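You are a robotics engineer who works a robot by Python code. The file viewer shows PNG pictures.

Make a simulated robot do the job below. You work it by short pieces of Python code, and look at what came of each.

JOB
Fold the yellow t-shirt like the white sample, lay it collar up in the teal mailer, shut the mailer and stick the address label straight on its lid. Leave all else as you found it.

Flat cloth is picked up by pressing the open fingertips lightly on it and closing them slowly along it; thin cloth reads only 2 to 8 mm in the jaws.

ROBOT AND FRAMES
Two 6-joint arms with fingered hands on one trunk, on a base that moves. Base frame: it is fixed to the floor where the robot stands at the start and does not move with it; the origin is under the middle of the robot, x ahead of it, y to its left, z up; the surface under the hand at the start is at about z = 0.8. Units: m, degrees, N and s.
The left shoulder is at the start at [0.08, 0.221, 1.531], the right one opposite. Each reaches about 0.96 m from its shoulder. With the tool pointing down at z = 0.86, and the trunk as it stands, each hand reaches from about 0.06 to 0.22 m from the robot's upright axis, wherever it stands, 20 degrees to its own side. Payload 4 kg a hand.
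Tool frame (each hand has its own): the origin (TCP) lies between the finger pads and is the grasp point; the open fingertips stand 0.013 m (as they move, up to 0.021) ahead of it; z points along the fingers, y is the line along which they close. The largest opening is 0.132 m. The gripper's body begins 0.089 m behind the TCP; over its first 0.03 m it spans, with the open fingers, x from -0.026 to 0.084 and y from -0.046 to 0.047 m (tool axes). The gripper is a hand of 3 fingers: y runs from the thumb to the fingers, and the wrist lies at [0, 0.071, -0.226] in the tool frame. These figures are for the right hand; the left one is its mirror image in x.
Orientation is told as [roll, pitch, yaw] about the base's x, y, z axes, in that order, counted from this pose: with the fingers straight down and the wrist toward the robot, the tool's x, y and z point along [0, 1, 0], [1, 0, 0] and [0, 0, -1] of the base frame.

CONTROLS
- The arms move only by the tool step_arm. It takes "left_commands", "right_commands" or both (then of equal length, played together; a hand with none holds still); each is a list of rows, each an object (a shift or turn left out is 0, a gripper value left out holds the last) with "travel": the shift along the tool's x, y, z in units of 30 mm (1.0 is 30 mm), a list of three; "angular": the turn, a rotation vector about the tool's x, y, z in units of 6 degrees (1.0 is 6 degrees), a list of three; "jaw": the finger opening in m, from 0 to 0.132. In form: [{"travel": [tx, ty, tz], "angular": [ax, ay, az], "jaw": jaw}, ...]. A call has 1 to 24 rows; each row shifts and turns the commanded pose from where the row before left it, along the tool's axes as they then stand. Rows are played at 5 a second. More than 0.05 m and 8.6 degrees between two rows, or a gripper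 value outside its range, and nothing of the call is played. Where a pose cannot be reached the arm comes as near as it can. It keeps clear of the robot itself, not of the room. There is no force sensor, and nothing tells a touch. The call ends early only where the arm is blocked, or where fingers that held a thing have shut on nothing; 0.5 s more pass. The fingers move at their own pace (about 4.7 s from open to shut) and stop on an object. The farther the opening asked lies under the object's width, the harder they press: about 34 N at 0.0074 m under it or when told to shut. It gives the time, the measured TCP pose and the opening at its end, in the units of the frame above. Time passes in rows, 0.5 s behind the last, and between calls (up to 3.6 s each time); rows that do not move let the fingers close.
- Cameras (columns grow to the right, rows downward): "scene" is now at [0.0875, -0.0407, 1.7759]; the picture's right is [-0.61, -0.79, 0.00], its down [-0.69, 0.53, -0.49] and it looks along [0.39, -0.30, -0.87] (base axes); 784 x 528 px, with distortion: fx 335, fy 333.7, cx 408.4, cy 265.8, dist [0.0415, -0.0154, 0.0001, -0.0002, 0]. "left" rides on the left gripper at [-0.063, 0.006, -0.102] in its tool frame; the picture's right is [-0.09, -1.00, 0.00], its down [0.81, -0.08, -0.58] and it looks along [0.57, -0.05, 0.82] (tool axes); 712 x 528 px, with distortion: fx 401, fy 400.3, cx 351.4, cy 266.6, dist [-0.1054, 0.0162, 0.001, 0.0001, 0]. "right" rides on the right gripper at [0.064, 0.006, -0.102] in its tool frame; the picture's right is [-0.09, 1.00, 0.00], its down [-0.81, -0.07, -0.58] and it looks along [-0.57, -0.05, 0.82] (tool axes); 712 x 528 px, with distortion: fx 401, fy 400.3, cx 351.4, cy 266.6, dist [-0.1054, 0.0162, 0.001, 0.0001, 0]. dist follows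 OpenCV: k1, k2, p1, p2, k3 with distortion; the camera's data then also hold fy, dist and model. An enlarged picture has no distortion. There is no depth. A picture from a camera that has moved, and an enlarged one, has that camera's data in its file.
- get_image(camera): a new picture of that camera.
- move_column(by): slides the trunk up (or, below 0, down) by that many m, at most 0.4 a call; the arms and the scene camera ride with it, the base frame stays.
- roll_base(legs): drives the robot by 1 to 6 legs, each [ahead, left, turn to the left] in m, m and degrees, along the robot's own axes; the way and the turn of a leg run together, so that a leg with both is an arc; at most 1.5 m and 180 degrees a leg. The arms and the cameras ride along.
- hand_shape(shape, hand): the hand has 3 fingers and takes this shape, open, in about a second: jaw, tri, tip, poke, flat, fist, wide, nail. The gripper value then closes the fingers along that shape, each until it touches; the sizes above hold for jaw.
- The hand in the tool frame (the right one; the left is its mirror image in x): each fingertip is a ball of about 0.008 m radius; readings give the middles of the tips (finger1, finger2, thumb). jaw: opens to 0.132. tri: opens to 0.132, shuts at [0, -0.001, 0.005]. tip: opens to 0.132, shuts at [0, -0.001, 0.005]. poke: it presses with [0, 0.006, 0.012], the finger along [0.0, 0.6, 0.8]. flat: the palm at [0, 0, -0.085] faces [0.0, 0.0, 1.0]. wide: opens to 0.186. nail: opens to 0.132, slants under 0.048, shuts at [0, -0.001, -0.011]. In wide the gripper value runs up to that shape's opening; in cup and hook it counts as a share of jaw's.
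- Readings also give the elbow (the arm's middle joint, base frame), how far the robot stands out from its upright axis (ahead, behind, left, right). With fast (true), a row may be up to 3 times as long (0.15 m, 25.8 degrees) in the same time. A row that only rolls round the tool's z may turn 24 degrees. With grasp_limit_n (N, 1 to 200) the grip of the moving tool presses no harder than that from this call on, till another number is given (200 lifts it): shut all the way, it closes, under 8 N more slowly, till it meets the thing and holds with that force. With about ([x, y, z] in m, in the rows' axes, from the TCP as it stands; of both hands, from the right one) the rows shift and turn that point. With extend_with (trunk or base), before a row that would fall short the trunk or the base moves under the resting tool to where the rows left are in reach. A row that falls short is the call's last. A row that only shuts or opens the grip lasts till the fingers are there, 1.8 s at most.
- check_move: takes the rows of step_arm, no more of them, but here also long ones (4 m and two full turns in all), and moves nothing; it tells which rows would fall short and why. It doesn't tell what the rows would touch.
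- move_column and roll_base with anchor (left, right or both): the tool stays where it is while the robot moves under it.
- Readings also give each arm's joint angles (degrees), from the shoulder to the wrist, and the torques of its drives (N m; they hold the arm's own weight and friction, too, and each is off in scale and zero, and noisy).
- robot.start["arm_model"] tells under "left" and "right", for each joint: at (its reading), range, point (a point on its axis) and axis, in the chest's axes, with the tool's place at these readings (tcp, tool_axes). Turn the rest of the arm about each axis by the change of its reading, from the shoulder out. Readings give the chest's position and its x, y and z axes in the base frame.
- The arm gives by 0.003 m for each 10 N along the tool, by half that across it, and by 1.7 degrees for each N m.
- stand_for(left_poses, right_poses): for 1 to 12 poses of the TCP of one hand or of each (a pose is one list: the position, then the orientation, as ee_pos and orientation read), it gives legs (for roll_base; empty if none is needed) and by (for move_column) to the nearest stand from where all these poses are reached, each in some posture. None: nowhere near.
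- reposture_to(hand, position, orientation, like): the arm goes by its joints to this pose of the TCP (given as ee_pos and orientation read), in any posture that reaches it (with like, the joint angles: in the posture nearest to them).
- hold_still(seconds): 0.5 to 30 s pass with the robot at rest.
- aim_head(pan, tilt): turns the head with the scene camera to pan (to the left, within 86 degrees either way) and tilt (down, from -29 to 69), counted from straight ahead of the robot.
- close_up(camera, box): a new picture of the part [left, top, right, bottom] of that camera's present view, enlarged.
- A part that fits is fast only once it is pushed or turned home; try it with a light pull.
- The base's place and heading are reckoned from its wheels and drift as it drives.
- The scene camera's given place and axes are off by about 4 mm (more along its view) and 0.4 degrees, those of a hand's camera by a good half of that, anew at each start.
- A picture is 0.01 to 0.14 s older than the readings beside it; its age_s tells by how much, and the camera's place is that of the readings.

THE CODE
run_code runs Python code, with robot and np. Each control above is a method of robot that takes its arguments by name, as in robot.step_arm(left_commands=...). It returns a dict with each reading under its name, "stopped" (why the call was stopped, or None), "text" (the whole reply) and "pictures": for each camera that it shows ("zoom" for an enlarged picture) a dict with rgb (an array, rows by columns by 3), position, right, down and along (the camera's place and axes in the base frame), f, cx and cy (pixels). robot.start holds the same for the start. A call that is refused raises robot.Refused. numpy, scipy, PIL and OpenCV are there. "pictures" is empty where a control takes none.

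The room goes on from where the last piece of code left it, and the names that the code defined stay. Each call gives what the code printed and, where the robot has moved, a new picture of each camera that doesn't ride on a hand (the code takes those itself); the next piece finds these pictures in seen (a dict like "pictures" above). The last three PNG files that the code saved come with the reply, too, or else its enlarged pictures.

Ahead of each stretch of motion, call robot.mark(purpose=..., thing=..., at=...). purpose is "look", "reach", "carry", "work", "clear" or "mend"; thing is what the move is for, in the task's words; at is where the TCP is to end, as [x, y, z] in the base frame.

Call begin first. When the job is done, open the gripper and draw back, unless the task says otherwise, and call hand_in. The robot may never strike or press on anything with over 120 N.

Request:
begin()

```text
The code runs in /workdir/runs/start0.
t: 0.0
left_ee_pos: [0.4424, 0.5933, 0.9436]
left_orientation: [0.1, 0.0, 0.1]
left_finger_gap: 0.1319
left_shape: jaw
left_fingertips: [[-0.0126, 0.0733, 0.0049], [0.0121, 0.0744, 0.0048], [0.0005, -0.075, 0.0039]]
left_joint angles: [40.9, 31.9, 0.0, 54.0, -27.7, -115.4, -46.1]
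left_joint torques: [0.34, 20.53, 0.11, 6.85, -0.23, -0.28, -0.05]
left_elbow: [0.254, 0.372, 1.233]
right_ee_pos: [0.4428, -0.5928, 0.943]
right_orientation: [0.0, 0.0, 0.0]
right_finger_gap: 0.1319
right_shape: jaw
right_fingertips: [[0.0119, 0.0744, 0.0049], [-0.0125, 0.0743, 0.0044], [-0.0003, -0.0753, 0.0038]]
right_joint angles: [40.8, 31.9, 0.0, 53.8, -27.6, -115.3, -46.2]
right_joint torques: [-0.02, 18.22, 1.52, 3.15, -0.45, -0.15, 0.21]
right_elbow: [0.255, -0.372, 1.233]
trunk travel left (down, up): [-0.784, 0.056]
robot x, y, heading: [0.0025, -0.0014, 0.1]
stands out: [0.58, 0.29, 0.65, 0.65]
chest position: [0.004, -0.0, 1.531]
chest axes: [[1.0, 0.0, -0.0026], [0.0, 1.0, 0.0], [0.0026, 0.0, 1.0]]
head pan, tilt: [-37.6, 60.5]
at 0 s; pictures: scene
```

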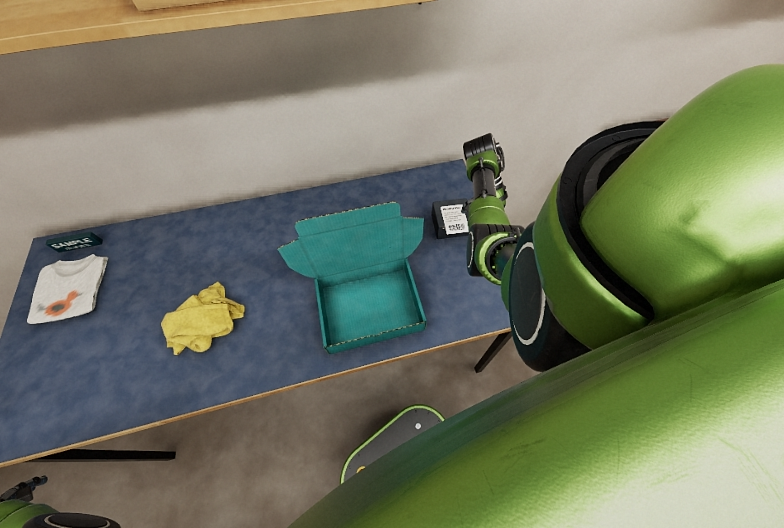

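```python
import numpy as np, cv2
from PIL import Image
print(robot.start.keys())
for k,v in robot.start.items():
    if k not in('pictures','text'): print(k,v)
p=robot.start['pictures']['scene']
print({k:v for k,v in p.items() if k!='rgb'})
print([m for m in dir(robot) if not m.startswith('_')])
r=robot.close_up(camera='scene',box=[10,215,150,335])
print(r['text']); print({k:v for k,v in r['pictures']['zoom'].items() if k!='rgb'})
r=robot.close_up(camera='scene',box=[140,265,270,370])
r=robot.close_up(camera='scene',box=[260,185,480,365])
```

```text
dict_keys(['stopped', 'text', 't', 'left_ee_pos', 'left_orientation', 'left_finger_gap', 'left_shape', 'left_fingertips', 'left_joint angles', 'left_joint torques', 'left_elbow', 'right_ee_pos', 'right_orientation', 'right_finger_gap', 'right_shape', 'right_fingertips', 'right_joint angles', 'right_joint torques', 'right_elbow', 'trunk travel left (down, up)', 'robot x, y, heading', 'stands out', 'chest position', 'chest axes', 'head pan, tilt', 'pictures', 'arm_model'])
stopped None
t 0.0
left_ee_pos [0.4424, 0.5933, 0.9436]
left_orientation [0.1, 0.0, 0.1]
left_finger_gap 0.1319
left_shape jaw
left_fingertips [[-0.0126, 0.0733, 0.0049], [0.0121, 0.0744, 0.0048], [0.0005, -0.075, 0.0039]]
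left_joint angles [40.9, 31.9, 0.0, 54.0, -27.7, -115.4, -46.1]
left_joint torques [0.34, 20.53, 0.11, 6.85, -0.23, -0.28, -0.05]
left_elbow [0.254, 0.372, 1.233]
right_ee_pos [0.4428, -0.5928, 0.943]
right_orientation [0.0, 0.0, 0.0]
right_finger_gap 0.1319
right_shape jaw
right_fingertips [[0.0119, 0.0744, 0.0049], [-0.0125, 0.0743, 0.0044], [-0.0003, -0.0753, 0.0038]]
right_joint angles [40.8, 31.9, 0.0, 53.8, -27.6, -115.3, -46.2]
right_joint torques [-0.02, 18.22, 1.52, 3.15, -0.45, -0.15, 0.21]
right_elbow [0.255, -0.372, 1.233]
trunk travel left (down, up) [-0.784, 0.056]
robot x, y, heading [0.0025, -0.0014, 0.1]
stands out [0.58, 0.29, 0.65, 0.65]
chest position [0.004, -0.0, 1.531]
chest axes [[1.0, 0.0, -0.0026], [0.0, 1.0, 0.0], [0.0026, 0.0, 1.0]]
head pan, tilt [-37.6, 60.5]
arm_model {'left': {'at': [40.87, 31.9, 0.0, 54.01, -27.69, -115.37, -46.11], 'range': [[-107.0, 107.0], [-66.0, 124.0], [0.0, 0.0], [2.0, 147.0], [-164.0, 164.0], [-115.0, 115.0], [-172.0, 172.0]], 'point': [[0.0757, 0.2209, 0.1039], [0.076, 0.2209, 0.0003], [0.1212, 0.2598, -0.0951], [0.251, 0.3716, -0.2975], [0.3316, 0.4412, -0.343], [0.5071, 0.593, -0.3591], [0.4623, 0.5931, -0.413]], 'axis': [[-0.0026, 0.0, 1.0], [0.6543, -0.7562, 0.0017], [0.0, 0.0, 0.0], [0.6543, -0.7562, 0.0017], [-0.7545, -0.6526, 0.0694], [0.5555, -0.6913, -0.462], [0.639, -0.0005, 0.7692]], 'slides': [False, False, False, False, False, False, False], 'tcp': [0.4375, 0.5934, -0.5851], 'tool_axes': [[-0.0018, 1.0, 0.0022], [1.0, 0.0018, 0.0049], [0.0049, 0.0022, -1.0]]}, 'right': {'at': [40.82, 31.95, 0.0, 53.83, -27.64, -115.28, -46.19], 'range': [[-107.0, 107.0], [-66.0, 124.0], [0.0, 0.0], [2.0, 147.0], [-164.0, 164.0], [-115.0, 115.0], [-172.0, 172.0]], 'point': [[0.0757, -0.2208, 0.104], [0.076, -0.2208, 0.0003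], [0.1213, -0.2597, -0.095], [0.2513, -0.3716, -0.2973], [0.3319, -0.4411, -0.343], [0.5075, -0.5927, -0.3597], [0.4628, -0.5927, -0.4135]], 'axis': [[0.0026, 0.0, -1.0], [-0.6536, -0.7568, -0.0017], [0.0, 0.0, 0.0], [-0.6536, -0.7568, -0.0017], [0.7549, -0.6519, -0.0716], [-0.5544, -0.6927, 0.4613], [-0.6392, -0.0005, -0.769]], 'slides': [False, False, False, False, False, False, False], 'tcp': [0.4378, -0.5927, -0.5856], 'tool_axes': [[-0.0008, 1.0, 0.0], [1.0, 0.0008, 0.0047], [0.0047, 0.0, -1.0]]}}
{'position': array([ 0.0875, -0.0407,  1.7759]), 'right': array([-0.6097, -0.7926,  0.0016]), 'down': array([-0.6911,  0.5307, -0.4907]), 'along': array([ 0.3881, -0.3003, -0.8713]), 'f': 335.0, 'cx': 408.4, 'cy': 265.8, 'fy': 333.7, 'dist': array([ 0.0415, -0.0154,  0.0001, -0.0002,  0.    ]), 'model': 'radial', 'age_s': 0.024}
['Refused', 'start']
4.46 times; it has an f, cx and cy of its own
{'position': array([ 0.0875, -0.0407,  1.7759]), 'right': array([-0.6097, -0.7926,  0.0016]), 'down': array([-0.6911,  0.5307, -0.4907]), 'along': array([ 0.3881, -0.3003, -0.8713]), 'f': 1493.7, 'cx': 1785.7, 'cy': 223.1, 'age_s': 0.024}
at 0 s; pictures: 002_zoom.png, 003_zoom.png, 004_zoom.png
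```

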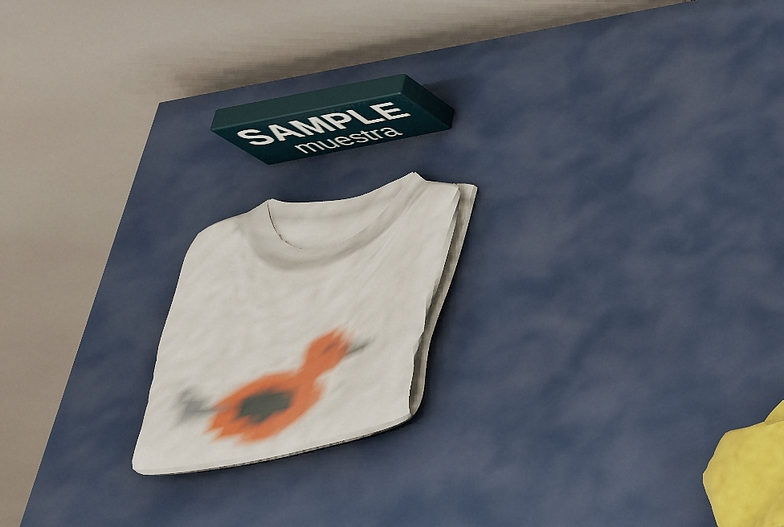

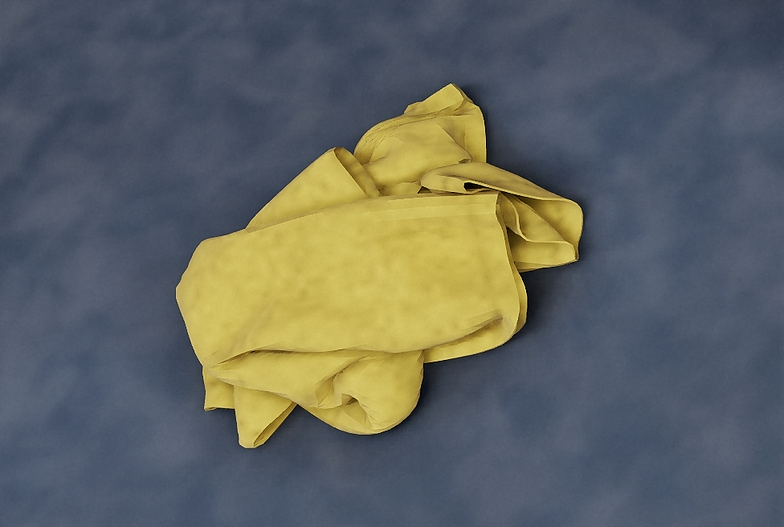

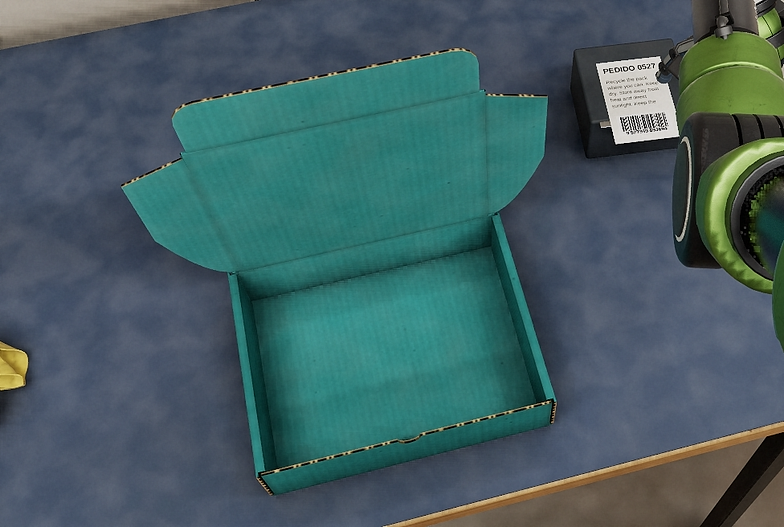

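```python
import os
def Kof(p):
    return np.array([[p['f'],0,p['cx']],[0,p.get('fy',p['f']),p['cy']],[0,0,1.]])
def Dof(p):
    return np.array(p['dist'],float) if 'dist' in p else np.zeros(5)
def Rof(p):
    R=np.stack([p['right'],p['down'],p['along']],1).astype(float)
    u,s,vt=np.linalg.svd(R); return u@vt
def ray(p,uv):
    uv=np.array(uv,float).reshape(-1,1,2)
    n=cv2.undistortPointsIter(uv,Kof(p),Dof(p),None,None,(3,50,1e-9)).reshape(-1,2)
    d=np.c_[n,np.ones(len(n))]@Rof(p).T
    return d/np.linalg.norm(d,axis=1,keepdims=True)
def onz(p,uv,z):
    d=ray(p,uv); o=np.array(p['position'])
    P=o+d*((z-o[2])/d[:,2])[:,None]
    return P[0] if len(P)==1 else P
def proj(p,P):
    P=np.array(P,float).reshape(-1,3)
    c=(P-p['position'])@Rof(p)
    x=c[:,0]/c[:,2]; y=c[:,1]/c[:,2]
    k1,k2,p1,p2,k3=Dof(p); r2=x*x+y*y
    f=1+k1*r2+k2*r2*r2+k3*r2**3
    xd=x*f+2*p1*x*y+p2*(r2+2*x*x); yd=y*f+p1*(r2+2*y*y)+2*p2*x*y
    K=Kof(p)
    uv=np.c_[K[0,0]*xd+K[0,2],K[1,1]*yd+K[1,2]]
    uv[(c[:,2]<=0)|(r2>3.2)]=-1e4
    return uv
def tri(obs):
    A=np.zeros((3,3));b=np.zeros(3)
    for p,uv in obs:
        d=ray(p,uv)[0];M=np.eye(3)-np.outer(d,d);A+=M;b+=M@p['position']
    X=np.linalg.solve(A,b)
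    return X,[np.round(proj(p,X)[0]-np.array(uv),1) for p,uv in obs]
def topdown(p,xr,yr,z,res=0.001,grid=0.05,fn=None):
    # picture: up = +x, left = +y
    xs=np.arange(xr[1],xr[0],-res); ys=np.arange(yr[1],yr[0],-res)
    Y,X=np.meshgrid(ys,xs)
    uv=proj(p,np.c_[X.ravel(),Y.ravel(),np.full(X.size,z)]).astype(np.float32)
    im=cv2.remap(np.ascontiguousarray(p['rgb']),uv[:,0].reshape(X.shape),uv[:,1].reshape(X.shape),cv2.INTER_CUBIC)
    if grid:
        ov=im.copy()
        for x in np.arange(np.ceil(xr[0]/grid)*grid,xr[1],grid):
            r=int(round((xr[1]-x)/res)); cv2.line(ov,(0,r),(im.shape[1],r),(255,255,255),1)
        for y in np.arange(np.ceil(yr[0]/grid)*grid,yr[1],grid):
            c=int(round((yr[1]-y)/res)); cv2.line(ov,(c,0),(c,im.shape[0]),(255,255,255),1)
        im=cv2.addWeighted(ov,0.25,im,0.75,0)
        for x in np.arange(np.ceil(xr[0]/grid)*grid,xr[1],grid):
            r=int(round((xr[1]-x)/res)); cv2.putText(im,'%.2f'%x,(2,r-2),0,0.38,(255,80,80),1,cv2.LINE_AA)
        for y in np.arange(np.ceil(yr[0]/grid)*grid,yr[1],grid):
            c=int(round((yr[1]-y)/res)); cv2.putText(im,'%.2f'%y,(c-14,12),0,0.38,(255,80,80),1,cv2.LINE_AA)
    if fn: Image.fromarray(im).save(fn)
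    return im
S0=robot.start['pictures']['scene']
topdown(S0,(0.0,1.3),(-1.0,1.0),0.8,res=0.0016,grid=0.1,fn='top.png')
for c in('left','right'):
    r=robot.get_image(camera=c); p=r['pictures'][c]; Image.fromarray(p['rgb']).save(c+'.png'); print({k:v for k,v in p.items() if k!='rgb'})
    globals()[c+'0']=p
```

```text
{'position': array([0.4482, 0.5303, 1.0453]), 'right': array([-9.955e-01, -9.450e-02,  6.000e-04]), 'down': array([-0.0769,  0.8136,  0.5762]), 'along': array([-0.0549,  0.5737, -0.8173]), 'f': 401.0, 'cx': 351.4, 'cy': 266.6, 'fy': 400.3, 'dist': array([-1.054e-01,  1.620e-02,  1.000e-03,  1.000e-04,  0.000e+00]), 'model': 'radial', 'age_s': 0.037}
{'position': array([ 0.4497, -0.5294,  1.0444]), 'right': array([ 9.958e-01, -9.180e-02, -9.000e-04]), 'down': array([-0.0746, -0.814 ,  0.576 ]), 'along': array([-0.0537, -0.5735, -0.8174]), 'f': 401.0, 'cx': 351.4, 'cy': 266.6, 'fy': 400.3, 'dist': array([-1.054e-01,  1.620e-02,  1.000e-03,  1.000e-04,  0.000e+00]), 'model': 'radial', 'age_s': 0.036}
at 0 s; pictures: top.png, left.png, right.png
```

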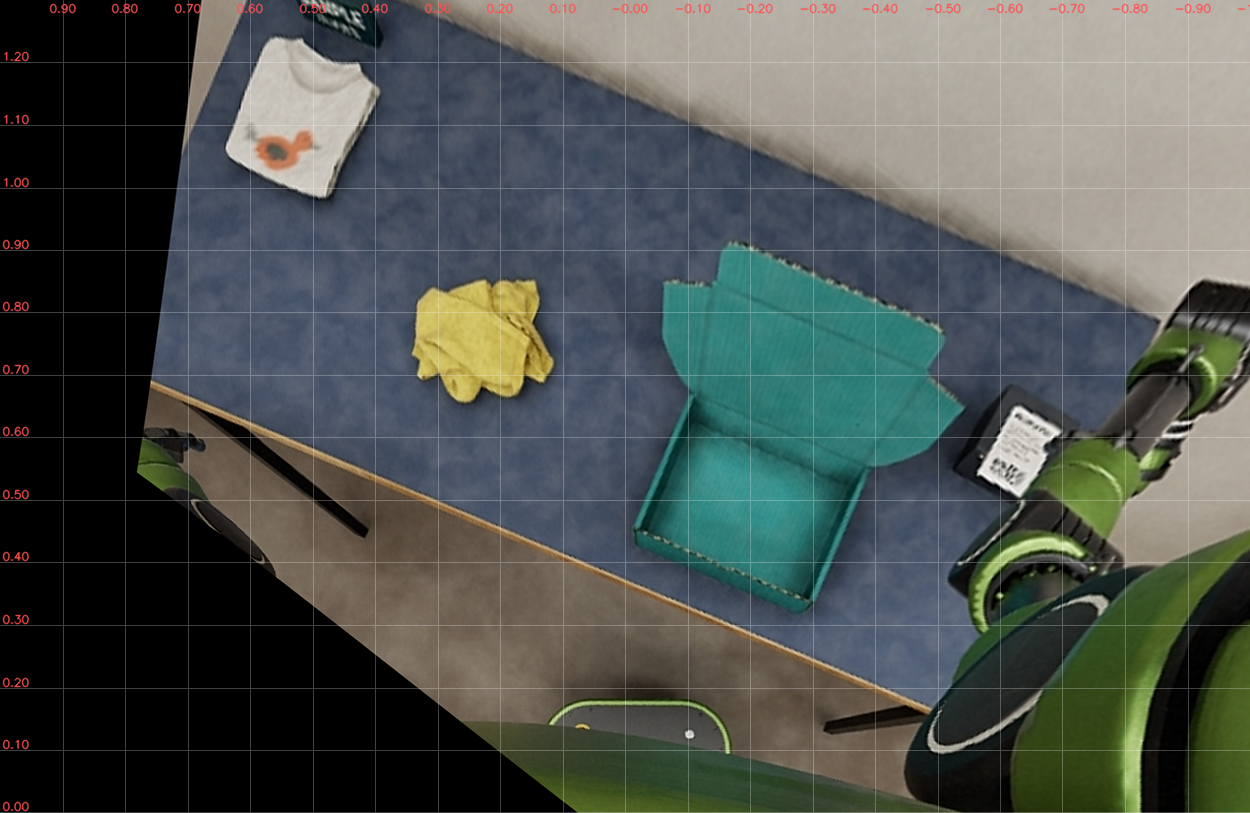

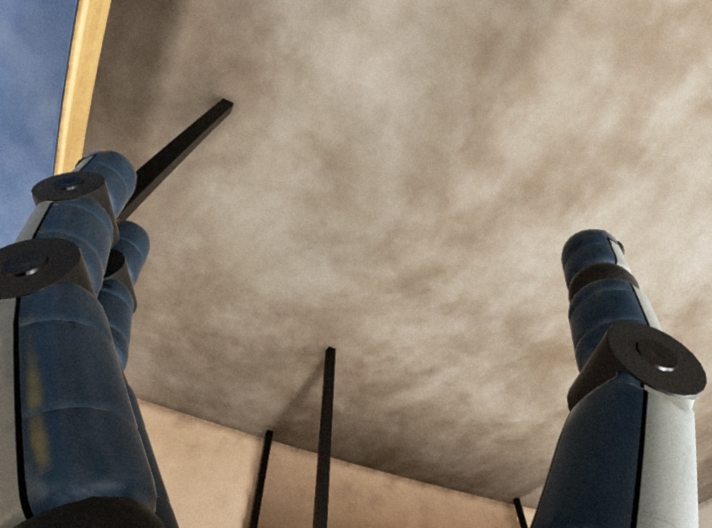

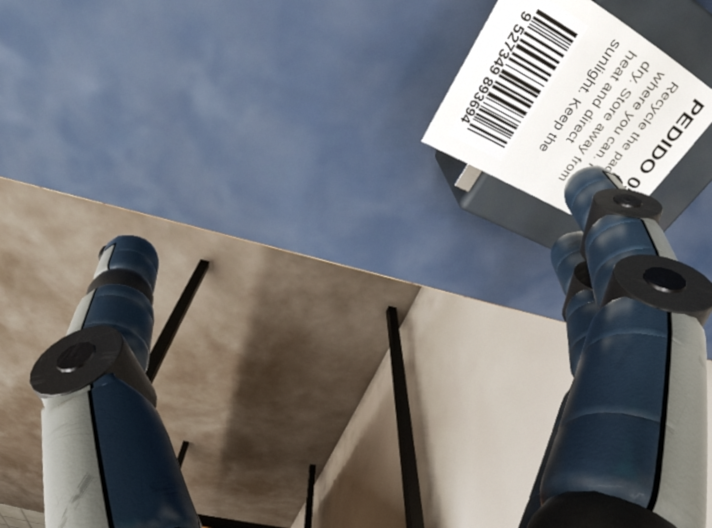

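```python
from scipy.spatial.transform import Rotation as Rot, Slerp
from scipy.optimize import least_squares
AM=robot.start['arm_model']
R0=np.array([[0,1,0],[1,0,0],[0,0,-1.]]).T
def o2R(o): return Rot.from_euler('xyz',o,degrees=True).as_matrix()@R0
def R2o(R): return Rot.from_matrix(R@R0.T).as_euler('xyz',degrees=True)
def rodr(a,t):
    K=np.array([[0,-a[2],a[1]],[a[2],0,-a[0]],[-a[1],a[0],0]])
    return np.eye(3)+np.sin(t)*K+(1-np.cos(t))*K@K
IDX=[0,1,3,4,5,6]
MD={}
for h in AM:
    m=AM[h]; ax=np.array(m['axis'])[IDX]; ax/=np.linalg.norm(ax,axis=1,keepdims=True)
    T=np.array(m['tool_axes']).T; u,s,vt=np.linalg.svd(T)
    MD[h]=dict(ax=ax,pt=np.array(m['point'])[IDX],at=np.array(m['at'])[IDX],rng=np.array(m['range'])[IDX],tcp=np.array(m['tcp']),T=u@vt)
def fk(h,q,full=False):
    m=MD[h];R=np.eye(3);t=np.zeros(3);pts=[];axs=[]
    for i in range(6):
        pts.append(R@m['pt'][i]+t);axs.append(R@m['ax'][i])
        Ri=rodr(m['ax'][i],np.radians(q[i]-m['at'][i]))
        t=t+R@(m['pt'][i]-Ri@m['pt'][i]);R=R@Ri
    p=R@m['tcp']+t
    if full: return p,R@m['T'],np.array(pts),np.array(axs)
    return p,R@m['T']
def ik(h,p,R,q0,it=60):
    # chest frame; no limits
    q=np.array(q0,float)
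    for k in range(it):
        pp,RR,pts,axs=fk(h,q,True)
        e=np.r_[p-pp,0.3*Rot.from_matrix(R@RR.T).as_rotvec()]
        if np.linalg.norm(e)<1e-5: break
        J=np.r_[np.cross(axs,pp-pts).T,0.3*axs.T]
        dq=np.linalg.solve(J.T@J+1e-5*np.eye(6),J.T@e)
        n=np.abs(dq).max()
        if n>0.3:dq*=0.3/n
        q+=np.degrees(dq)
    return q,np.linalg.norm(e)
def margin(h,q):
    r=MD[h]['rng']; return np.minimum(q-r[:,0],r[:,1]-q).min()
def wrap(q): return (q+180)%360-180
def ikall(h,p,R):
    sols=[]
    for s in ([0,30,60,0,-70,0],[0,30,60,0,-70,150],[0,30,60,0,-70,-150]):
        q,e=ik(h,p,R,s)
        if e<1e-3:
            q=wrap(q)
            q2=wrap(np.array([q[0],q[1],q[2],q[3]+180,-q[4],q[5]+180]))
            q2,e2=ik(h,p,R,q2)
            return [q,wrap(q2)]
    return []
for h in MD:
    print(h,[np.round(x,3) for x in fk(h,np.zeros(6),True)])
for zc in (1.53,1.43,1.33,1.23):
  print('chest z',zc)
  for yaw in (0,45,90,135,180,-135,-90,-45):
    s=''
    for x in np.arange(0.25,0.91,0.05):
        sols=ikall('right',np.array([x,-0.15,0.81-zc]),o2R([0,0,yaw]))
        s+=' %4d'%(margin('right',sols[0]) if sols else -99)
    print('%5d'%yaw,s)
```

```text
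left [array([ 0.169,  0.221, -0.935]), array([[-0.   ,  0.764,  0.645],
       [ 1.   ,  0.   ,  0.   ],
       [-0.   ,  0.645, -0.764]]), array([[ 0.076,  0.221,  0.104],
       [ 0.076,  0.221,  0.   ],
       [ 0.115,  0.221, -0.375],
       [ 0.077,  0.221, -0.484],
       [ 0.078,  0.221, -0.717],
       [ 0.078,  0.221, -0.787]]), array([[-0.003,  0.   ,  1.   ],
       [-0.   , -1.   , -0.   ],
       [-0.   , -1.   , -0.   ],
       [-0.003,  0.   ,  1.   ],
       [ 0.   , -1.   ,  0.   ],
       [-0.003,  0.   ,  1.   ]])]
right [array([ 0.169, -0.221, -0.935]), array([[-0.   ,  0.764,  0.645],
       [ 1.   ,  0.   ,  0.   ],
       [-0.   ,  0.645, -0.764]]), array([[ 0.076, -0.221,  0.104],
       [ 0.076, -0.221,  0.   ],
       [ 0.115, -0.221, -0.375],
       [ 0.077, -0.221, -0.484],
       [ 0.078, -0.221, -0.717],
       [ 0.078, -0.221, -0.787]]), array([[ 0.003,  0.   , -1.   ],
       [ 0.   , -1.   , -0.   ],
       [ 0.   , -1.   , -0.   ],
       [ 0.003, -0.   , -1.   ],
       [ 0.   , -1.   ,  0.   ],
       [ 0.002, -0.   , -1.   ]])]
chest z 1.53
    0     1    0    0    0    3   10  -99  -99  -99  -99  -99  -99  -99  -99
   45     1    1    2    4    7   12  -99  -99  -99  -99  -99  -99  -99  -99
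   90    14   16   18   21   23   27   33  -99  -99  -99  -99  -99  -99  -99
  135    38   43   46   49   51   53   56   40  -99  -99  -99  -99  -99  -99
  180    31   33   23   17   13   10    8    8    9  -99  -99  -99  -99  -99
 -135    31   38   45   49   49   50   52   46   11  -99  -99  -99  -99  -99
  -90    38   37   35   35   35   37   40   13  -99  -99  -99  -99  -99  -99
  -45    14   12   11   11   13   17   10  -99  -99  -99  -99  -99  -99  -99
chest z 1.43
    0   -14  -16  -17  -16  -15  -11   -6    6  -99  -99  -99  -99  -99  -99
   45   -14  -14  -13  -12  -10   -6   -1    6  -99  -99  -99  -99  -99  -99
   90     0    3    5    7    9   12   16   20   29  -99  -99  -99  -99  -99
  135    27   31   34   36   37   39   42   45   50   32  -99  -99  -99  -99
  180    24   24   16   11    8    6    4    3    2    3  -99  -99  -99  -99
 -135    24   28   32   38   39   39   40   42   45   39  -99  -99  -99  -99
  -90    27   24   23   22   22   23   25   28   34  -99  -99  -99  -99  -99
  -45     0   -1   -2   -3   -2    0    3    9  -99  -99  -99  -99  -99  -99
chest z 1.33
    0   -31  -33  -33  -33  -31  -28  -24  -18   -5  -99  -99  -99  -99  -99
   45   -30  -30  -29  -27  -25  -22  -17  -12   -3  -99  -99  -99  -99  -99
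   90   -12  -10   -7   -5   -2    0    3    7   12   21  -99  -99  -99  -99
  135    11   15   20   22   24   26   28   31   35   41   37  -99  -99  -99
  180     7   10   11    7    5    3    2    1    0    0    0    2  -99  -99
 -135     7   11   16   22   29   31   32   34   36   38   43  -99  -99  -99
  -90    11   11   10    9    9   11   12   15   19   26  -99  -99  -99  -99
  -45   -13  -15  -16  -16  -15  -13  -11   -6    0  -99  -99  -99  -99  -99
chest z 1.23
    0   -48  -49  -49  -48  -46  -43  -39  -33  -25  -99  -99  -99  -99  -99
   45   -48  -45  -43  -40  -38  -34  -30  -25  -18   -6  -99  -99  -99  -99
   90   -26  -23  -19  -17  -14  -11   -7   -3    1    7   19  -99  -99  -99
  135    -3    1    5    7   10   12   15   19   23   28   35   28  -99  -99
  180    -8   -3    2    4    2    1    0    0    0   -1   -1    0  -99  -99
 -135    -7   -2    3   10   18   20   22   25   28   31   34   36  -99  -99
  -90    -2   -2   -3   -3   -2    0    1    4    8   13   21  -99  -99  -99
  -45   -27  -28  -28  -28  -27  -25  -22  -18  -13   -4  -99  -99  -99  -99
at 0 s; pictures: none, as the robot has not moved
```

```python
im=S0['rgb'].astype(float)
# table front edge: blue -> wood transition
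pts=[]
for c in range(10,500,10):
    r0=int(463+(c-0)*(328-463)/510.)
    col=im[r0-8:r0+6,c]
    d=col[:,0]-col[:,2]
    k=np.argmax(d>10)
    t=(10-d[k-1])/(d[k]-d[k-1])
    pts.append((c,r0-8+k-1+t))
P=onz(S0,pts,0.8)
a,b=np.polyfit(P[:,1],P[:,0],1); print(a,b,np.degrees(np.arctan(a)),np.std(P[:,0]-a*P[:,1]-b))
r=robot.close_up(camera='scene',box=[415,180,505,250]); ZL=r['pictures']['zoom']
r=robot.close_up(camera='scene',box=[300,290,440,360]); ZB=r['pictures']['zoom']
r=robot.close_up(camera='scene',box=[265,190,435,290]); ZB2=r['pictures']['zoom']
```

```text
0.42062667198434245 0.3745410299683672 22.81292054251875 0.0001847656095760156
at 0 s; pictures: 007_zoom.png, 008_zoom.png, 009_zoom.png
```

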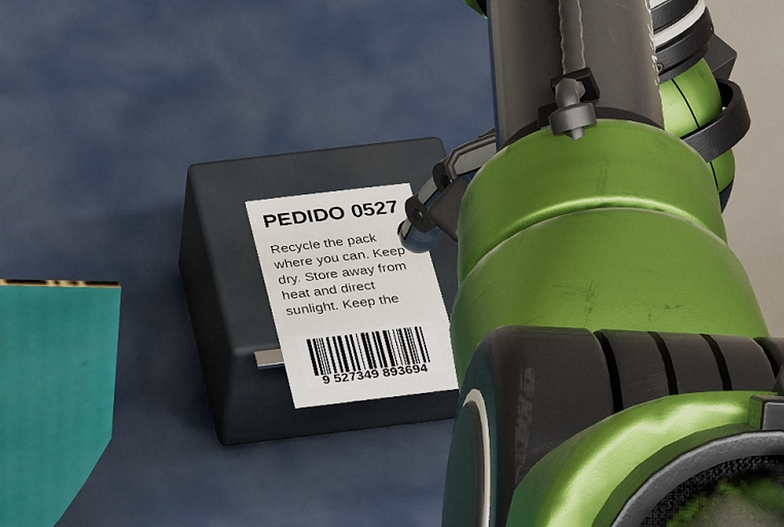

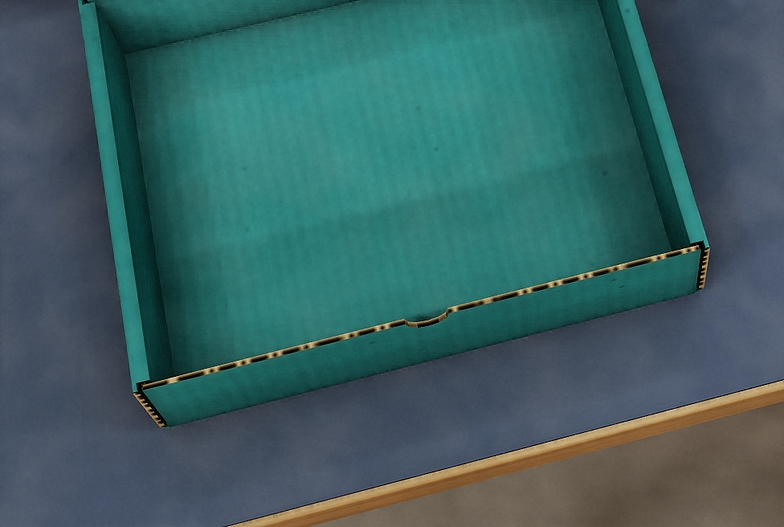

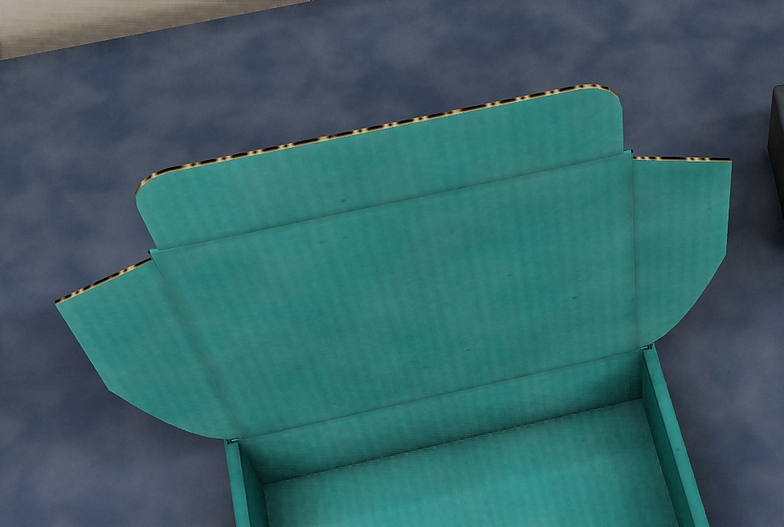

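```python
TH=-22.8
RT=Rot.from_euler('z',TH,degrees=True).as_matrix()   # table -> base
def T2B(p): return np.array(p,float)@RT.T
def B2T(p): return np.array(p,float)@RT
def camT(p):
    q=dict(p)
    for k in('position','right','down','along'): q[k]=B2T(p[k])
    return q
ST=dict(robot.start)
CMD={}
def upd(r):
    for k,v in r.items():
        if k not in('pictures','text'): ST[k]=v
    return r
def meas(h): return B2T(ST[h+'_ee_pos']),RT.T@o2R(ST[h+'_orientation'])
def qnow(h): return np.array(ST[h+'_joint angles'])[IDX]
def chest():
    C=np.array(ST['chest axes']).T; u,s,vt=np.linalg.svd(C)
    return B2T(ST['chest position']),RT.T@(u@vt)
def sync(hs=('left','right')):
    for h in hs: CMD[h]=meas(h)
sync()
JAW={'left':0.132,'right':0.132}
def ikT(h,p,R,q0,ch=None):
    c,C=ch or chest(); return ik(h,C.T@(p-c),C.T@R,q0)
def fkT(h,q,ch=None):
    c,C=ch or chest(); p,R=fk(h,q); return C@p+c,C@R
def show():
    for h in('left','right'):
        p,R=meas(h)
        print(h,np.round(p,4),np.round(R2o(R),1),'gap',ST[h+'_finger_gap'],'q',qnow(h),'err',np.round((p-CMD[h][0])*1000,1))
    print('t',ST['t'],'chest',np.round(chest()[0],3),'stopped',ST['stopped'])
def rows_from(h,poses,jaws=None):
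    p,R=CMD[h];rows=[]
    for i,(p2,R2) in enumerate(poses):
        row=dict(travel=[float(x) for x in R.T@(p2-p)/0.03],angular=[float(x) for x in np.degrees(Rot.from_matrix(R.T@R2).as_rotvec())/6])
        if jaws is not None and jaws[i] is not None: row['jaw']=float(jaws[i])
        rows.append(row);p,R=p2,R2
    return rows
def simulate(h,poses,ch=None,q0=None,verbose=True):
    q=qnow(h) if q0 is None else q0;qs=[];worst=999;me=0
    for p,R in poses:
        q,e=ikT(h,p,R,q,ch);qs.append(q);worst=min(worst,margin(h,q));me=max(me,e)
    qs=np.array(qs)
    if verbose: print(h,'n',len(poses),'margin %.1f'%worst,'ikerr %.4f'%me,'qend',np.round(q),'maxdq',np.round(np.abs(np.diff(qs,axis=0)).max(),1) if len(qs)>1 else 0)
    return worst,me,qs
def play(paths,jaws=None,fast=False,force=False,**kw):
    jaws=jaws or {}
    n=max(len(v) for v in paths.values())
    paths={h:list(v)+[v[-1]]*(n-len(v)) for h,v in paths.items()}
    J={}
    for h in paths:
        j=jaws.get(h)
        if j is None: J[h]=[None]*n
        elif np.isscalar(j): J[h]=[j]*n
        else: J[h]=list(j)+[j[-1]]*(n-len(j))
        w,e,_=simulate(h,paths[h],verbose=False)
        if (w<0.3 or e>0.002) and not force: raise RuntimeError('%s path infeasible margin %.1f err %.4f'%(h,w,e))
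    k=int(np.ceil(n/24)); cuts=np.round(np.linspace(0,n,k+1)).astype(int)
    for a,b in zip(cuts[:-1],cuts[1:]):
        args={h+'_commands':rows_from(h,paths[h][a:b],J[h][a:b]) for h in paths}
        if fast: args['fast']=True
        r=upd(robot.step_arm(**args,**kw))
        if r['stopped']:
            print('STOPPED',r['stopped']); print(r['text'][:600]); sync(list(paths)); return r
        for h in paths:
            CMD[h]=paths[h][b-1]
            if J[h][b-1] is not None: JAW[h]=J[h][b-1]
    return r
def ease(n,a=0.25):
    # trapezoid speed profile, n samples ending at 1
    t=np.linspace(0,1,401); v=np.minimum(1,np.minimum(t,1-t)/a+0.25); s=np.cumsum(v); s=(s-s[0])/(s[-1]-s[0])
    return np.interp(np.arange(1,n+1)/n,t,s)
def resample(dense,vmax=0.04,wmax=7.5):
    # dense: dict hand-> list of poses (same length, first = start). common timing
    m=len(next(iter(dense.values())));c=np.zeros(m-1)
    for h,L in dense.items():
        P=np.array([x[0] for x in L]);Rs=Rot.from_matrix(np.array([x[1] for x in L]))
        d=np.linalg.norm(np.diff(P,axis=0),axis=1)/vmax; w=np.degrees((Rs[:-1].inv()*Rs[1:]).magnitude())/wmax
        c=np.maximum(c,np.maximum(d,w))
    s=np.r_[0,np.cumsum(c+1e-9)]
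    n=max(1,int(np.ceil(s[-1])))
    while np.diff(np.r_[0,ease(n)]).max()*s[-1]>1.0: n+=1
    f=np.interp(ease(n)*s[-1],s,np.arange(m))
    out={}
    for h,L in dense.items():
        P=np.array([x[0] for x in L]);sl=Slerp(np.arange(m),Rot.from_matrix(np.array([x[1] for x in L])))
        f=np.clip(f,0,m-1)
        out[h]=[(np.array([np.interp(t,np.arange(m),P[:,k]) for k in range(3)]),sl(t).as_matrix()) for t in f]
    return out
def dense_joint(h,q1,m=60,q0=None):
    if q0 is None: q0,_=ikT(h,*CMD[h],qnow(h))
    return [fkT(h,q0+(q1-q0)*t) for t in np.linspace(0,1,m)]
from scipy.interpolate import PchipInterpolator
def dense_way(h,wps,m=30,start=None,smooth=True):
    # wps: list of (pos, orientation or R or None)
    p0,R0_=start or CMD[h];P=[p0];Rs=[R0_]
    for p,o in wps:
        P.append(np.array(p,float)); Rs.append(Rs[-1] if o is None else (o2R(o) if np.shape(o)==(3,) else o))
    k=np.arange(len(P));t=np.linspace(0,k[-1],m*k[-1]+1)
    PP=PchipInterpolator(k,np.array(P))(t) if smooth and len(P)>2 else np.stack([np.interp(t,k,np.array(P)[:,i]) for i in range(3)],1)
    RR=Slerp(k,Rot.from_matrix(np.array(Rs)))(t).as_matrix()
    return list(zip(PP,RR))
def mark(purpose,thing,at): robot.mark(purpose=purpose,thing=thing,at=[float(x) for x in T2B(at)])
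D={}
for h,s in(('left',1),('right',-1)):
    q1,e=ikT(h,B2T([0.38,s*0.33,1.02]),RT.T@o2R([0,0,s*125]),[0,30,60,0,-70,0]);print(h,np.round(q1),e)
    sols=ikall(h,np.array([0.38,s*0.33,1.02-1.53]),o2R([0,0,s*125]));print(np.round(sols))
    q1,e=ikT(h,B2T([0.38,s*0.33,1.02]),RT.T@o2R([0,0,s*125]),sols[0])
    D[h]=dense_joint(h,q1)
    print(np.round([x[0] for x in D[h][::6]],3))
PP=resample(D)
for h in PP: simulate(h,PP[h])
```

```text
left [  33.   -9.  121.   42. -105.  106.] 9.640639759990183e-09
[[  32.   -9.  121.   42. -105.  106.]
 [  32.   -9.  121. -138.  105.  -74.]]
[[0.178 0.718 0.944]
 [0.196 0.719 0.937]
 [0.209 0.715 0.936]
 [0.217 0.705 0.939]
 [0.221 0.688 0.944]
 [0.222 0.663 0.951]
 [0.222 0.632 0.96 ]
 [0.222 0.593 0.97 ]
 [0.222 0.548 0.983]
 [0.222 0.497 1.001]]
right [  33.   -9.  121.   42. -105.  106.] 9.43828537884732e-09
[[  32.   -9.  121.   42. -105.  106.]
 [  32.   -9.  121. -138.  105.  -74.]]
[[ 0.638 -0.375  0.943]
 [ 0.651 -0.363  0.936]
 [ 0.657 -0.351  0.935]
 [ 0.655 -0.338  0.938]
 [ 0.646 -0.323  0.944]
 [ 0.63  -0.305  0.951]
 [ 0.607 -0.283  0.959]
 [ 0.579 -0.256  0.97 ]
 [ 0.547 -0.225  0.983]
 [ 0.511 -0.189  1.001]]
left n 22 margin 0.1 ikerr 0.0000 qend [  33.   -9.  121.   42. -105.  106.] maxdq 8.4
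right n 22 margin 0.3 ikerr 0.0000 qend [  33.   -9.  121.   42. -105.  106.] maxdq 8.4
at 0 s; pictures: none, as the robot has not moved
```

```python
D={}
for h,s in(('left',1),('right',-1)):
    sols=ikall(h,np.array([0.30,s*0.37,1.02-1.53]),o2R([0,0,s*130]))
    q1,e=ikT(h,B2T([0.30,s*0.37,1.02]),RT.T@o2R([0,0,s*130]),sols[0])
    L=dense_joint(h,q1)
    # blend toward a straight line for the TCP
    p0,p1=L[0][0],L[-1][0]
    D[h]=[(0.35*p+0.65*(p0+(p1-p0)*t),R) for (p,R),t in zip(L,np.linspace(0,1,len(L)))]
    print(np.round([x[0] for x in D[h][::8]],3))
PP=resample(D)
for h in PP:
    w,e,qs=simulate(h,PP[h]); print(np.round(qs[:,4],1))
print(robot.check_move(left_commands=rows_from('left',PP['left']),right_commands=rows_from('right',PP['right']))['text'])
```

```text
[[0.178 0.718 0.944]
 [0.175 0.695 0.946]
 [0.169 0.668 0.952]
 [0.161 0.637 0.961]
 [0.152 0.602 0.971]
 [0.145 0.563 0.982]
 [0.139 0.521 0.996]
 [0.134 0.475 1.013]]
[[ 0.638 -0.375  0.943]
 [ 0.619 -0.361  0.946]
 [ 0.595 -0.346  0.952]
 [ 0.568 -0.331  0.96 ]
 [ 0.537 -0.312  0.97 ]
 [ 0.504 -0.29   0.982]
 [ 0.469 -0.265  0.996]
 [ 0.433 -0.236  1.013]]
left n 22 margin -5.5 ikerr 0.0000 qend [  49.  -16.  127.   43. -112.   97.] maxdq 8.2
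[-115.8 -116.8 -117.9 -118.9 -119.8 -120.3 -120.5 -120.4 -120.1 -119.7
 -119.  -118.2 -117.4 -116.5 -115.5 -114.6 -113.7 -112.9 -112.3 -112.
 -111.8 -111.7]
right n 22 margin -5.4 ikerr 0.0000 qend [  49.  -16.  126.   43. -112.   97.] maxdq 8.2
[-115.7 -116.7 -117.8 -118.8 -119.7 -120.2 -120.4 -120.4 -120.1 -119.6
 -119.  -118.2 -117.3 -116.4 -115.5 -114.5 -113.7 -112.9 -112.3 -112.
 -111.8 -111.7]
left hand would fall short: row 2, 3, 4, 5, 6, 7, 8, 9, 10, 11, 12, 13, 14, 15, 16, 17, 18, 19, 20, 21, 22 (row 2: joint 5 at its end (1 is at the shoulder); short by 0.004 m and 3.0 degrees; another posture of the arm reaches the last pose; with extend_with the robot looks for a place from which the rows are in reach)
right hand would fall short: row 2, 3, 4, 5, 6, 7, 8, 9, 10, 11, 12, 13, 14, 15, 16, 17, 18, 19, 20, 21, 22 (row 2: joint 5 at its end (1 is at the shoulder); short by 0.004 m and 3.0 degrees; another posture of the arm reaches the last pose; with extend_with the robot looks for a place from which the rows are in reach)
left fingertips at the last pose, as now bent (base frame): [[0.26, 0.434, 1.016], [0.242, 0.419, 1.016], [0.347, 0.312, 1.017]]
right fingertips at the last pose, as now bent (base frame): [[0.26, -0.434, 1.016], [0.242, -0.419, 1.016], [0.347, -0.312, 1.017]]
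at 0 s; pictures: scene
```

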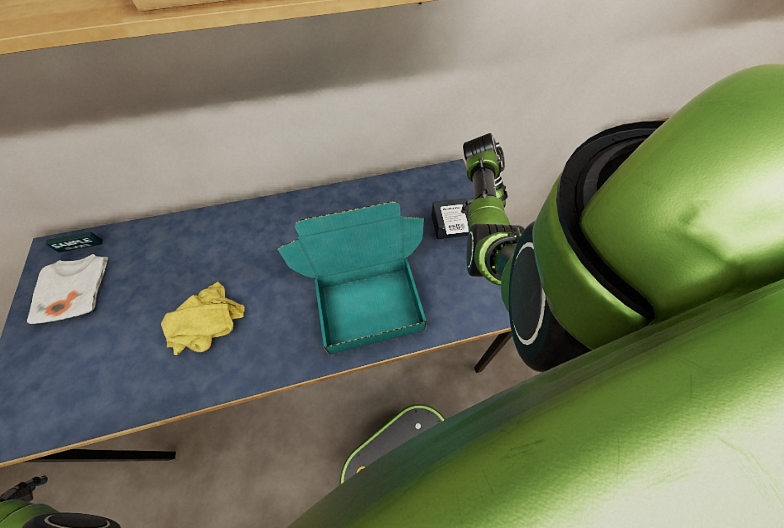

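```python
D={}
for h in('left','right'):
    q0=qnow(h); q1=np.array([45,-17,120,38,-100,100.])
    ts=np.linspace(0,1,60)
    D[h]=[fkT(h,q0+(q1-q0)*np.array([t,t**0.85,t**0.85,t,t**1.1,t])) for t in ts]
    print(np.round([x[0] for x in D[h][::6]+[D[h][-1]]],3), np.round(R2o(RT@D[h][-1][1])))
PP=resample(D)
for h in PP:
    w,e,qs=simulate(h,PP[h])
print(robot.check_move(left_commands=rows_from('left',PP['left']),right_commands=rows_from('right',PP['right']))['text'])
```

```text
[[0.175 0.718 0.945]
 [0.175 0.709 0.927]
 [0.173 0.7   0.92 ]
 [0.167 0.687 0.917]
 [0.16  0.669 0.918]
 [0.151 0.645 0.922]
 [0.144 0.616 0.927]
 [0.138 0.581 0.934]
 [0.136 0.541 0.943]
 [0.139 0.497 0.957]
 [0.145 0.459 0.973]] [  1.  -3. 137.]
[[ 0.635 -0.375  0.944]
 [ 0.628 -0.369  0.926]
 [ 0.621 -0.365  0.919]
 [ 0.608 -0.36   0.916]
 [ 0.59  -0.353  0.918]
 [ 0.567 -0.343  0.921]
 [ 0.541 -0.328  0.926]
 [ 0.512 -0.307  0.933]
 [ 0.482 -0.281  0.943]
 [ 0.452 -0.248  0.957]
 [ 0.429 -0.217  0.973]] [  -1.   -3. -137.]
left n 23 margin -0.2 ikerr 0.0000 qend [  45.  -17.  120.   38. -100.  100.] maxdq 7.4
right n 23 margin -0.1 ikerr 0.0000 qend [  45.  -17.  120.   38. -100.  100.] maxdq 7.4
every row is in reach
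left fingertips at the last pose, as now bent (base frame): [[0.264, 0.426, 0.972], [0.248, 0.409, 0.972], [0.364, 0.315, 0.966]]
right fingertips at the last pose, as now bent (base frame): [[0.264, -0.426, 0.972], [0.247, -0.409, 0.972], [0.364, -0.315, 0.966]]
at 0 s; pictures: scene
```

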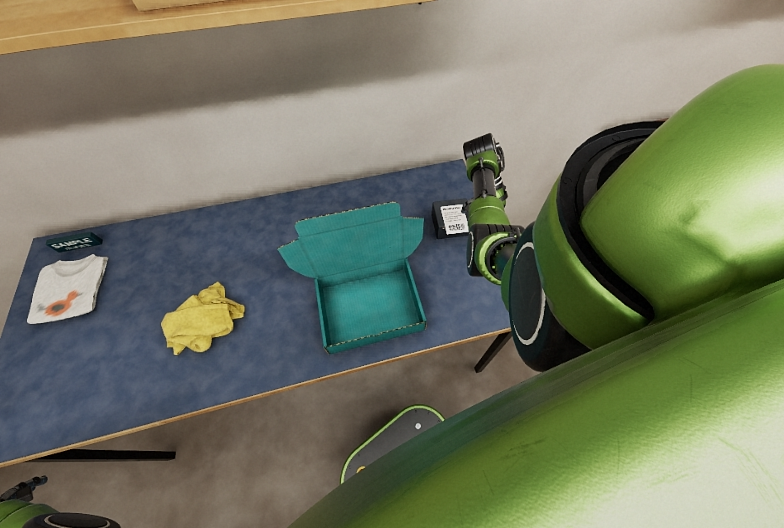

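```python
for a,b in (((305,340),(577,34)),((431,361),(467,126))):
    X,res=tri([(camT(ZL),a),(camT(right0),b)]); print(np.round(X,3),res)
    assert X[2]<0.885
mark('reach','yellow t-shirt',[0.52,0.5-0.37,0.97])
r=play(PP,jaws={'left':0.06,'right':0.06},force=True); show()
print(ST['left_fingertips'],ST['right_fingertips'],ST['stands out'])
def drive(u,v,hd=TH,**kw):
    x,y,h=ST['robot x, y, heading']
    tgt=T2B([u,v,0])[:2]; d=Rot.from_euler('z',-h,degrees=True).as_matrix()[:2,:2]@(tgt-np.array([x,y]))
    th=np.radians(hd-h)
    if abs(th)>1e-4:
        V=np.array([[np.sin(th),-(1-np.cos(th))],[1-np.cos(th),np.sin(th)]])/th; d=np.linalg.solve(V,d)
    r=upd(robot.roll_base(legs=[[float(d[0]),float(d[1]),float(hd-h)]],**kw)); sync()
    x,y,h=ST['robot x, y, heading']; print('base',np.round(B2T([x,y,0]),4),h,r['stopped']); return r
r=drive(0.09,0.50)
r=upd(robot.aim_head(pan=0,tilt=58)); sync(); show(); print(r['text'])
```

```text
[ 0.698 -0.298  0.885] [array([-2.3, -3.7]), array([-5.5, -0.2])]
[ 0.675 -0.345  0.884] [array([-8.3, -2.9]), array([-8.4,  5.2])]
left [0.1441 0.4584 0.9731] [  1.2  -2.9 159.6] gap 0.0589 q [  45.   -17.   120.1   37.8 -100.3  100.2] err [-0.4 -0.2  0.5]
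right [ 0.4279 -0.2178  0.9732] [  -0.9   -2.8 -113.9] gap 0.0597 q [  45.2  -17.2  120.3   37.9 -100.1   99.8] err [-0.8 -0.3  0.4]
t 5.5 chest [1.000e-03 1.000e-03 1.531e+00] stopped None
[[-0.0121, 0.0383, 0.0051], [0.0124, 0.0382, 0.005], [0.0006, -0.0391, 0.0033]] [[0.0113, 0.0381, 0.0056], [-0.0121, 0.0378, 0.0049], [-0.0001, -0.0392, 0.0043]] [0.38, 0.29, 0.48, 0.48]
base [0.0914 0.4935 0.    ] -22.8 None
left [0.4005 0.8658 0.973 ] [  1.   -2.6 137. ] gap 0.0589 q [  45.3  -17.1  120.2   38.2 -100.1   99.8] err [0. 0. 0.]
right [0.4019 0.1323 0.9735] [  -0.9   -2.8 -136.5] gap 0.0597 q [  45.3  -17.3  120.4   37.9 -100.2   99.7] err [0. 0. 0.]
t 10.2 chest [0.092 0.498 1.531] stopped None
t: 10.2
left_ee_pos: [0.7047, 0.643, 0.973]
left_orientation: [1.0, -2.6, 114.2]
left_finger_gap: 0.0589
left_shape: jaw
left_fingertips: [[-0.0121, 0.0383, 0.0051], [0.0124, 0.0382, 0.005], [0.0006, -0.0391, 0.0033]]
left_joint angles: [45.3, -17.1, 0.0, 120.2, 38.2, -100.1, 99.8]
left_joint torques: [0.2, 3.7, 0.16, 7.43, 0.41, 0.09, -0.06]
left_elbow: [0.367, 0.568, 1.162]
right_ee_pos: [0.4218, -0.0338, 0.9735]
right_orientation: [-0.9, -2.8, -159.3]
right_finger_gap: 0.0597
right_shape: jaw
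right_fingertips: [[0.0113, 0.0381, 0.0056], [-0.0121, 0.0378, 0.0049], [-0.0001, -0.0392, 0.0043]]
right_joint angles: [45.3, -17.3, 0.0, 120.4, 37.9, -100.2, 99.7]
right_joint torques: [0.42, 2.41, 0.85, 4.35, 0.46, 0.34, 0.24]
right_elbow: [0.238, 0.259, 1.162]
trunk travel left (down, up): [-0.784, 0.056]
robot x, y, heading: [0.2758, 0.4198, -22.8]
stands out: [0.38, 0.29, 0.48, 0.48]
chest position: [0.2781, 0.4234, 1.531]
chest axes: [[0.9231, -0.3844, -0.0008], [0.3844, 0.9231, 0.0001], [0.0007, -0.0004, 1.0]]
head pan, tilt: [0.1, 58.0]
at 10 s; pictures: scene
```

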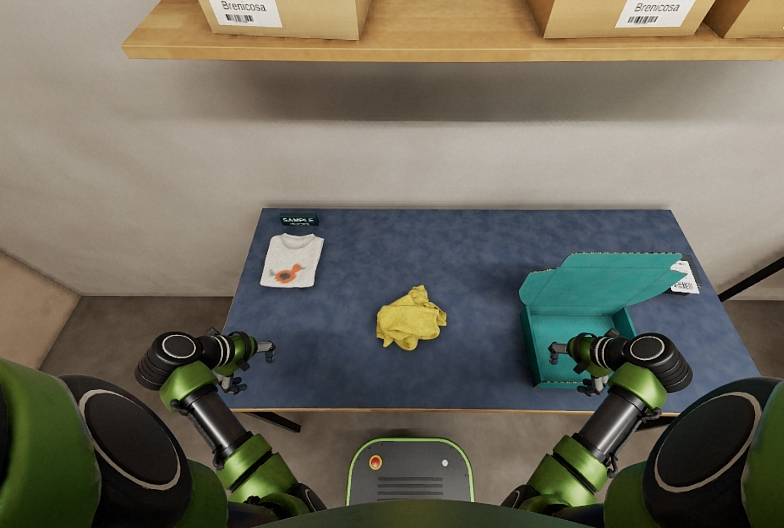

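```python
S1=camT(seen['scene']); S0T=camT(S0)
def zoom(box,cam='scene',fn=None):
    p=camT(robot.close_up(camera=cam,box=[int(round(b)) for b in box])['pictures']['zoom'])
    if fn: Image.fromarray(p['rgb']).save(fn)
    return p
def zoom_at(P,half,cam='scene',fn=None,base=None):
    b=base or camT(robot.get_image(camera=cam)['pictures'][cam])
    c=proj(b,P)[0]; d=np.linalg.norm(np.array(P)-b['position']); hh=half/d*b['f']; hw=hh*b['rgb'].shape[1]/b['rgb'].shape[0]
    H,W=b['rgb'].shape[:2]
    hw=min(hw,W/2);hh=min(hh,H/2)
    c[0]=np.clip(c[0],hw,W-hw);c[1]=np.clip(c[1],hh,H-hh)
    return zoom([c[0]-hw,c[1]-hh,c[0]+hw,c[1]+hh],cam,fn)
def img(cam,fn=None):
    p=camT(robot.get_image(camera=cam)['pictures'][cam])
    if fn: Image.fromarray(p['rgb']).save(fn)
    return p
topdown(S1,(0.25,1.15),(-0.55,1.15),0.8,res=0.0014,grid=0.1,fn='top.png')
Z1=zoom([352,277,472,358],fn='z1.png')
Z2=zoom([232,210,352,291],fn='z2.png')
print(S1['position'])
```

```text
[0.19213367 0.49850652 1.779     ]
at 10 s; pictures: top.png, z1.png, z2.png
```

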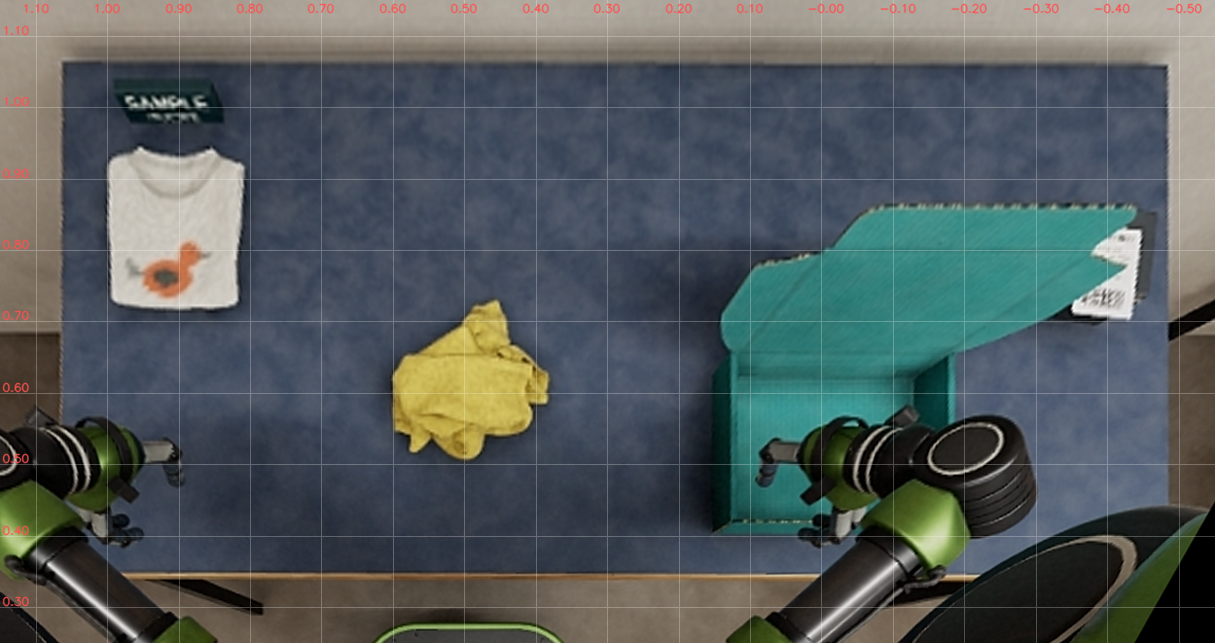

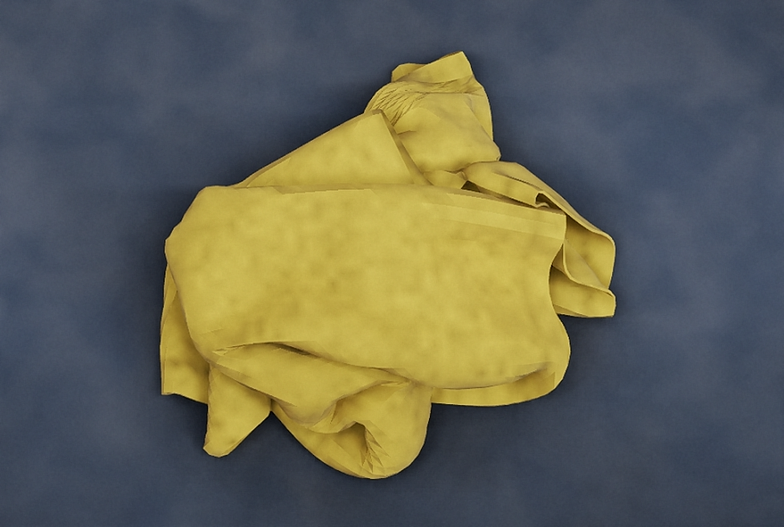

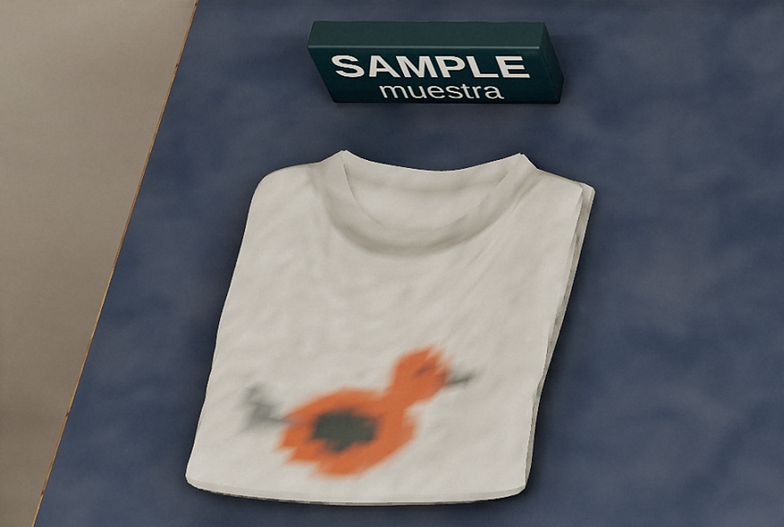

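```python
print(os.listdir('.'))
im=Image.open('003_zoom.png'); print(im.info)
```

```text
['now.json', '.link', '.new', 'top.png', '.mark', '.shown', 'z1.png', 'printed.txt', 'left.png', 'pics', 'z2.png', 'right.png']
Traceback (most recent call last):
  File "code10", line 3, in <module>
    im=Image.open('003_zoom.png'); print(im.info)
FileNotFoundError: [Errno 2] No such file or directory: '003_zoom.png'
at 10 s; pictures: none, as the robot has not moved
```

```python
print(sorted(os.listdir('pics')))
im=Image.open('pics/003_zoom.png'); print(im.info)
```

```text
['000_left.json', '000_left.png', '000_right.json', '000_right.png', '000_scene.json', '000_scene.png', '001_scene.json', '001_scene.png', '002_zoom.json', '002_zoom.png', '003_zoom.json', '003_zoom.png', '004_zoom.json', '004_zoom.png', '005_left.json', '005_left.png', '006_right.json', '006_right.png', '007_zoom.json', '007_zoom.png', '008_zoom.json', '008_zoom.png', '009_zoom.json', '009_zoom.png', '011_scene.json', '011_scene.png', '013_scene.json', '013_scene.png', '017_scene.json', '017_scene.png', '018_zoom.json', '018_zoom.png', '019_zoom.json', '019_zoom.png']
{}
at 10 s; pictures: none, as the robot has not moved
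```

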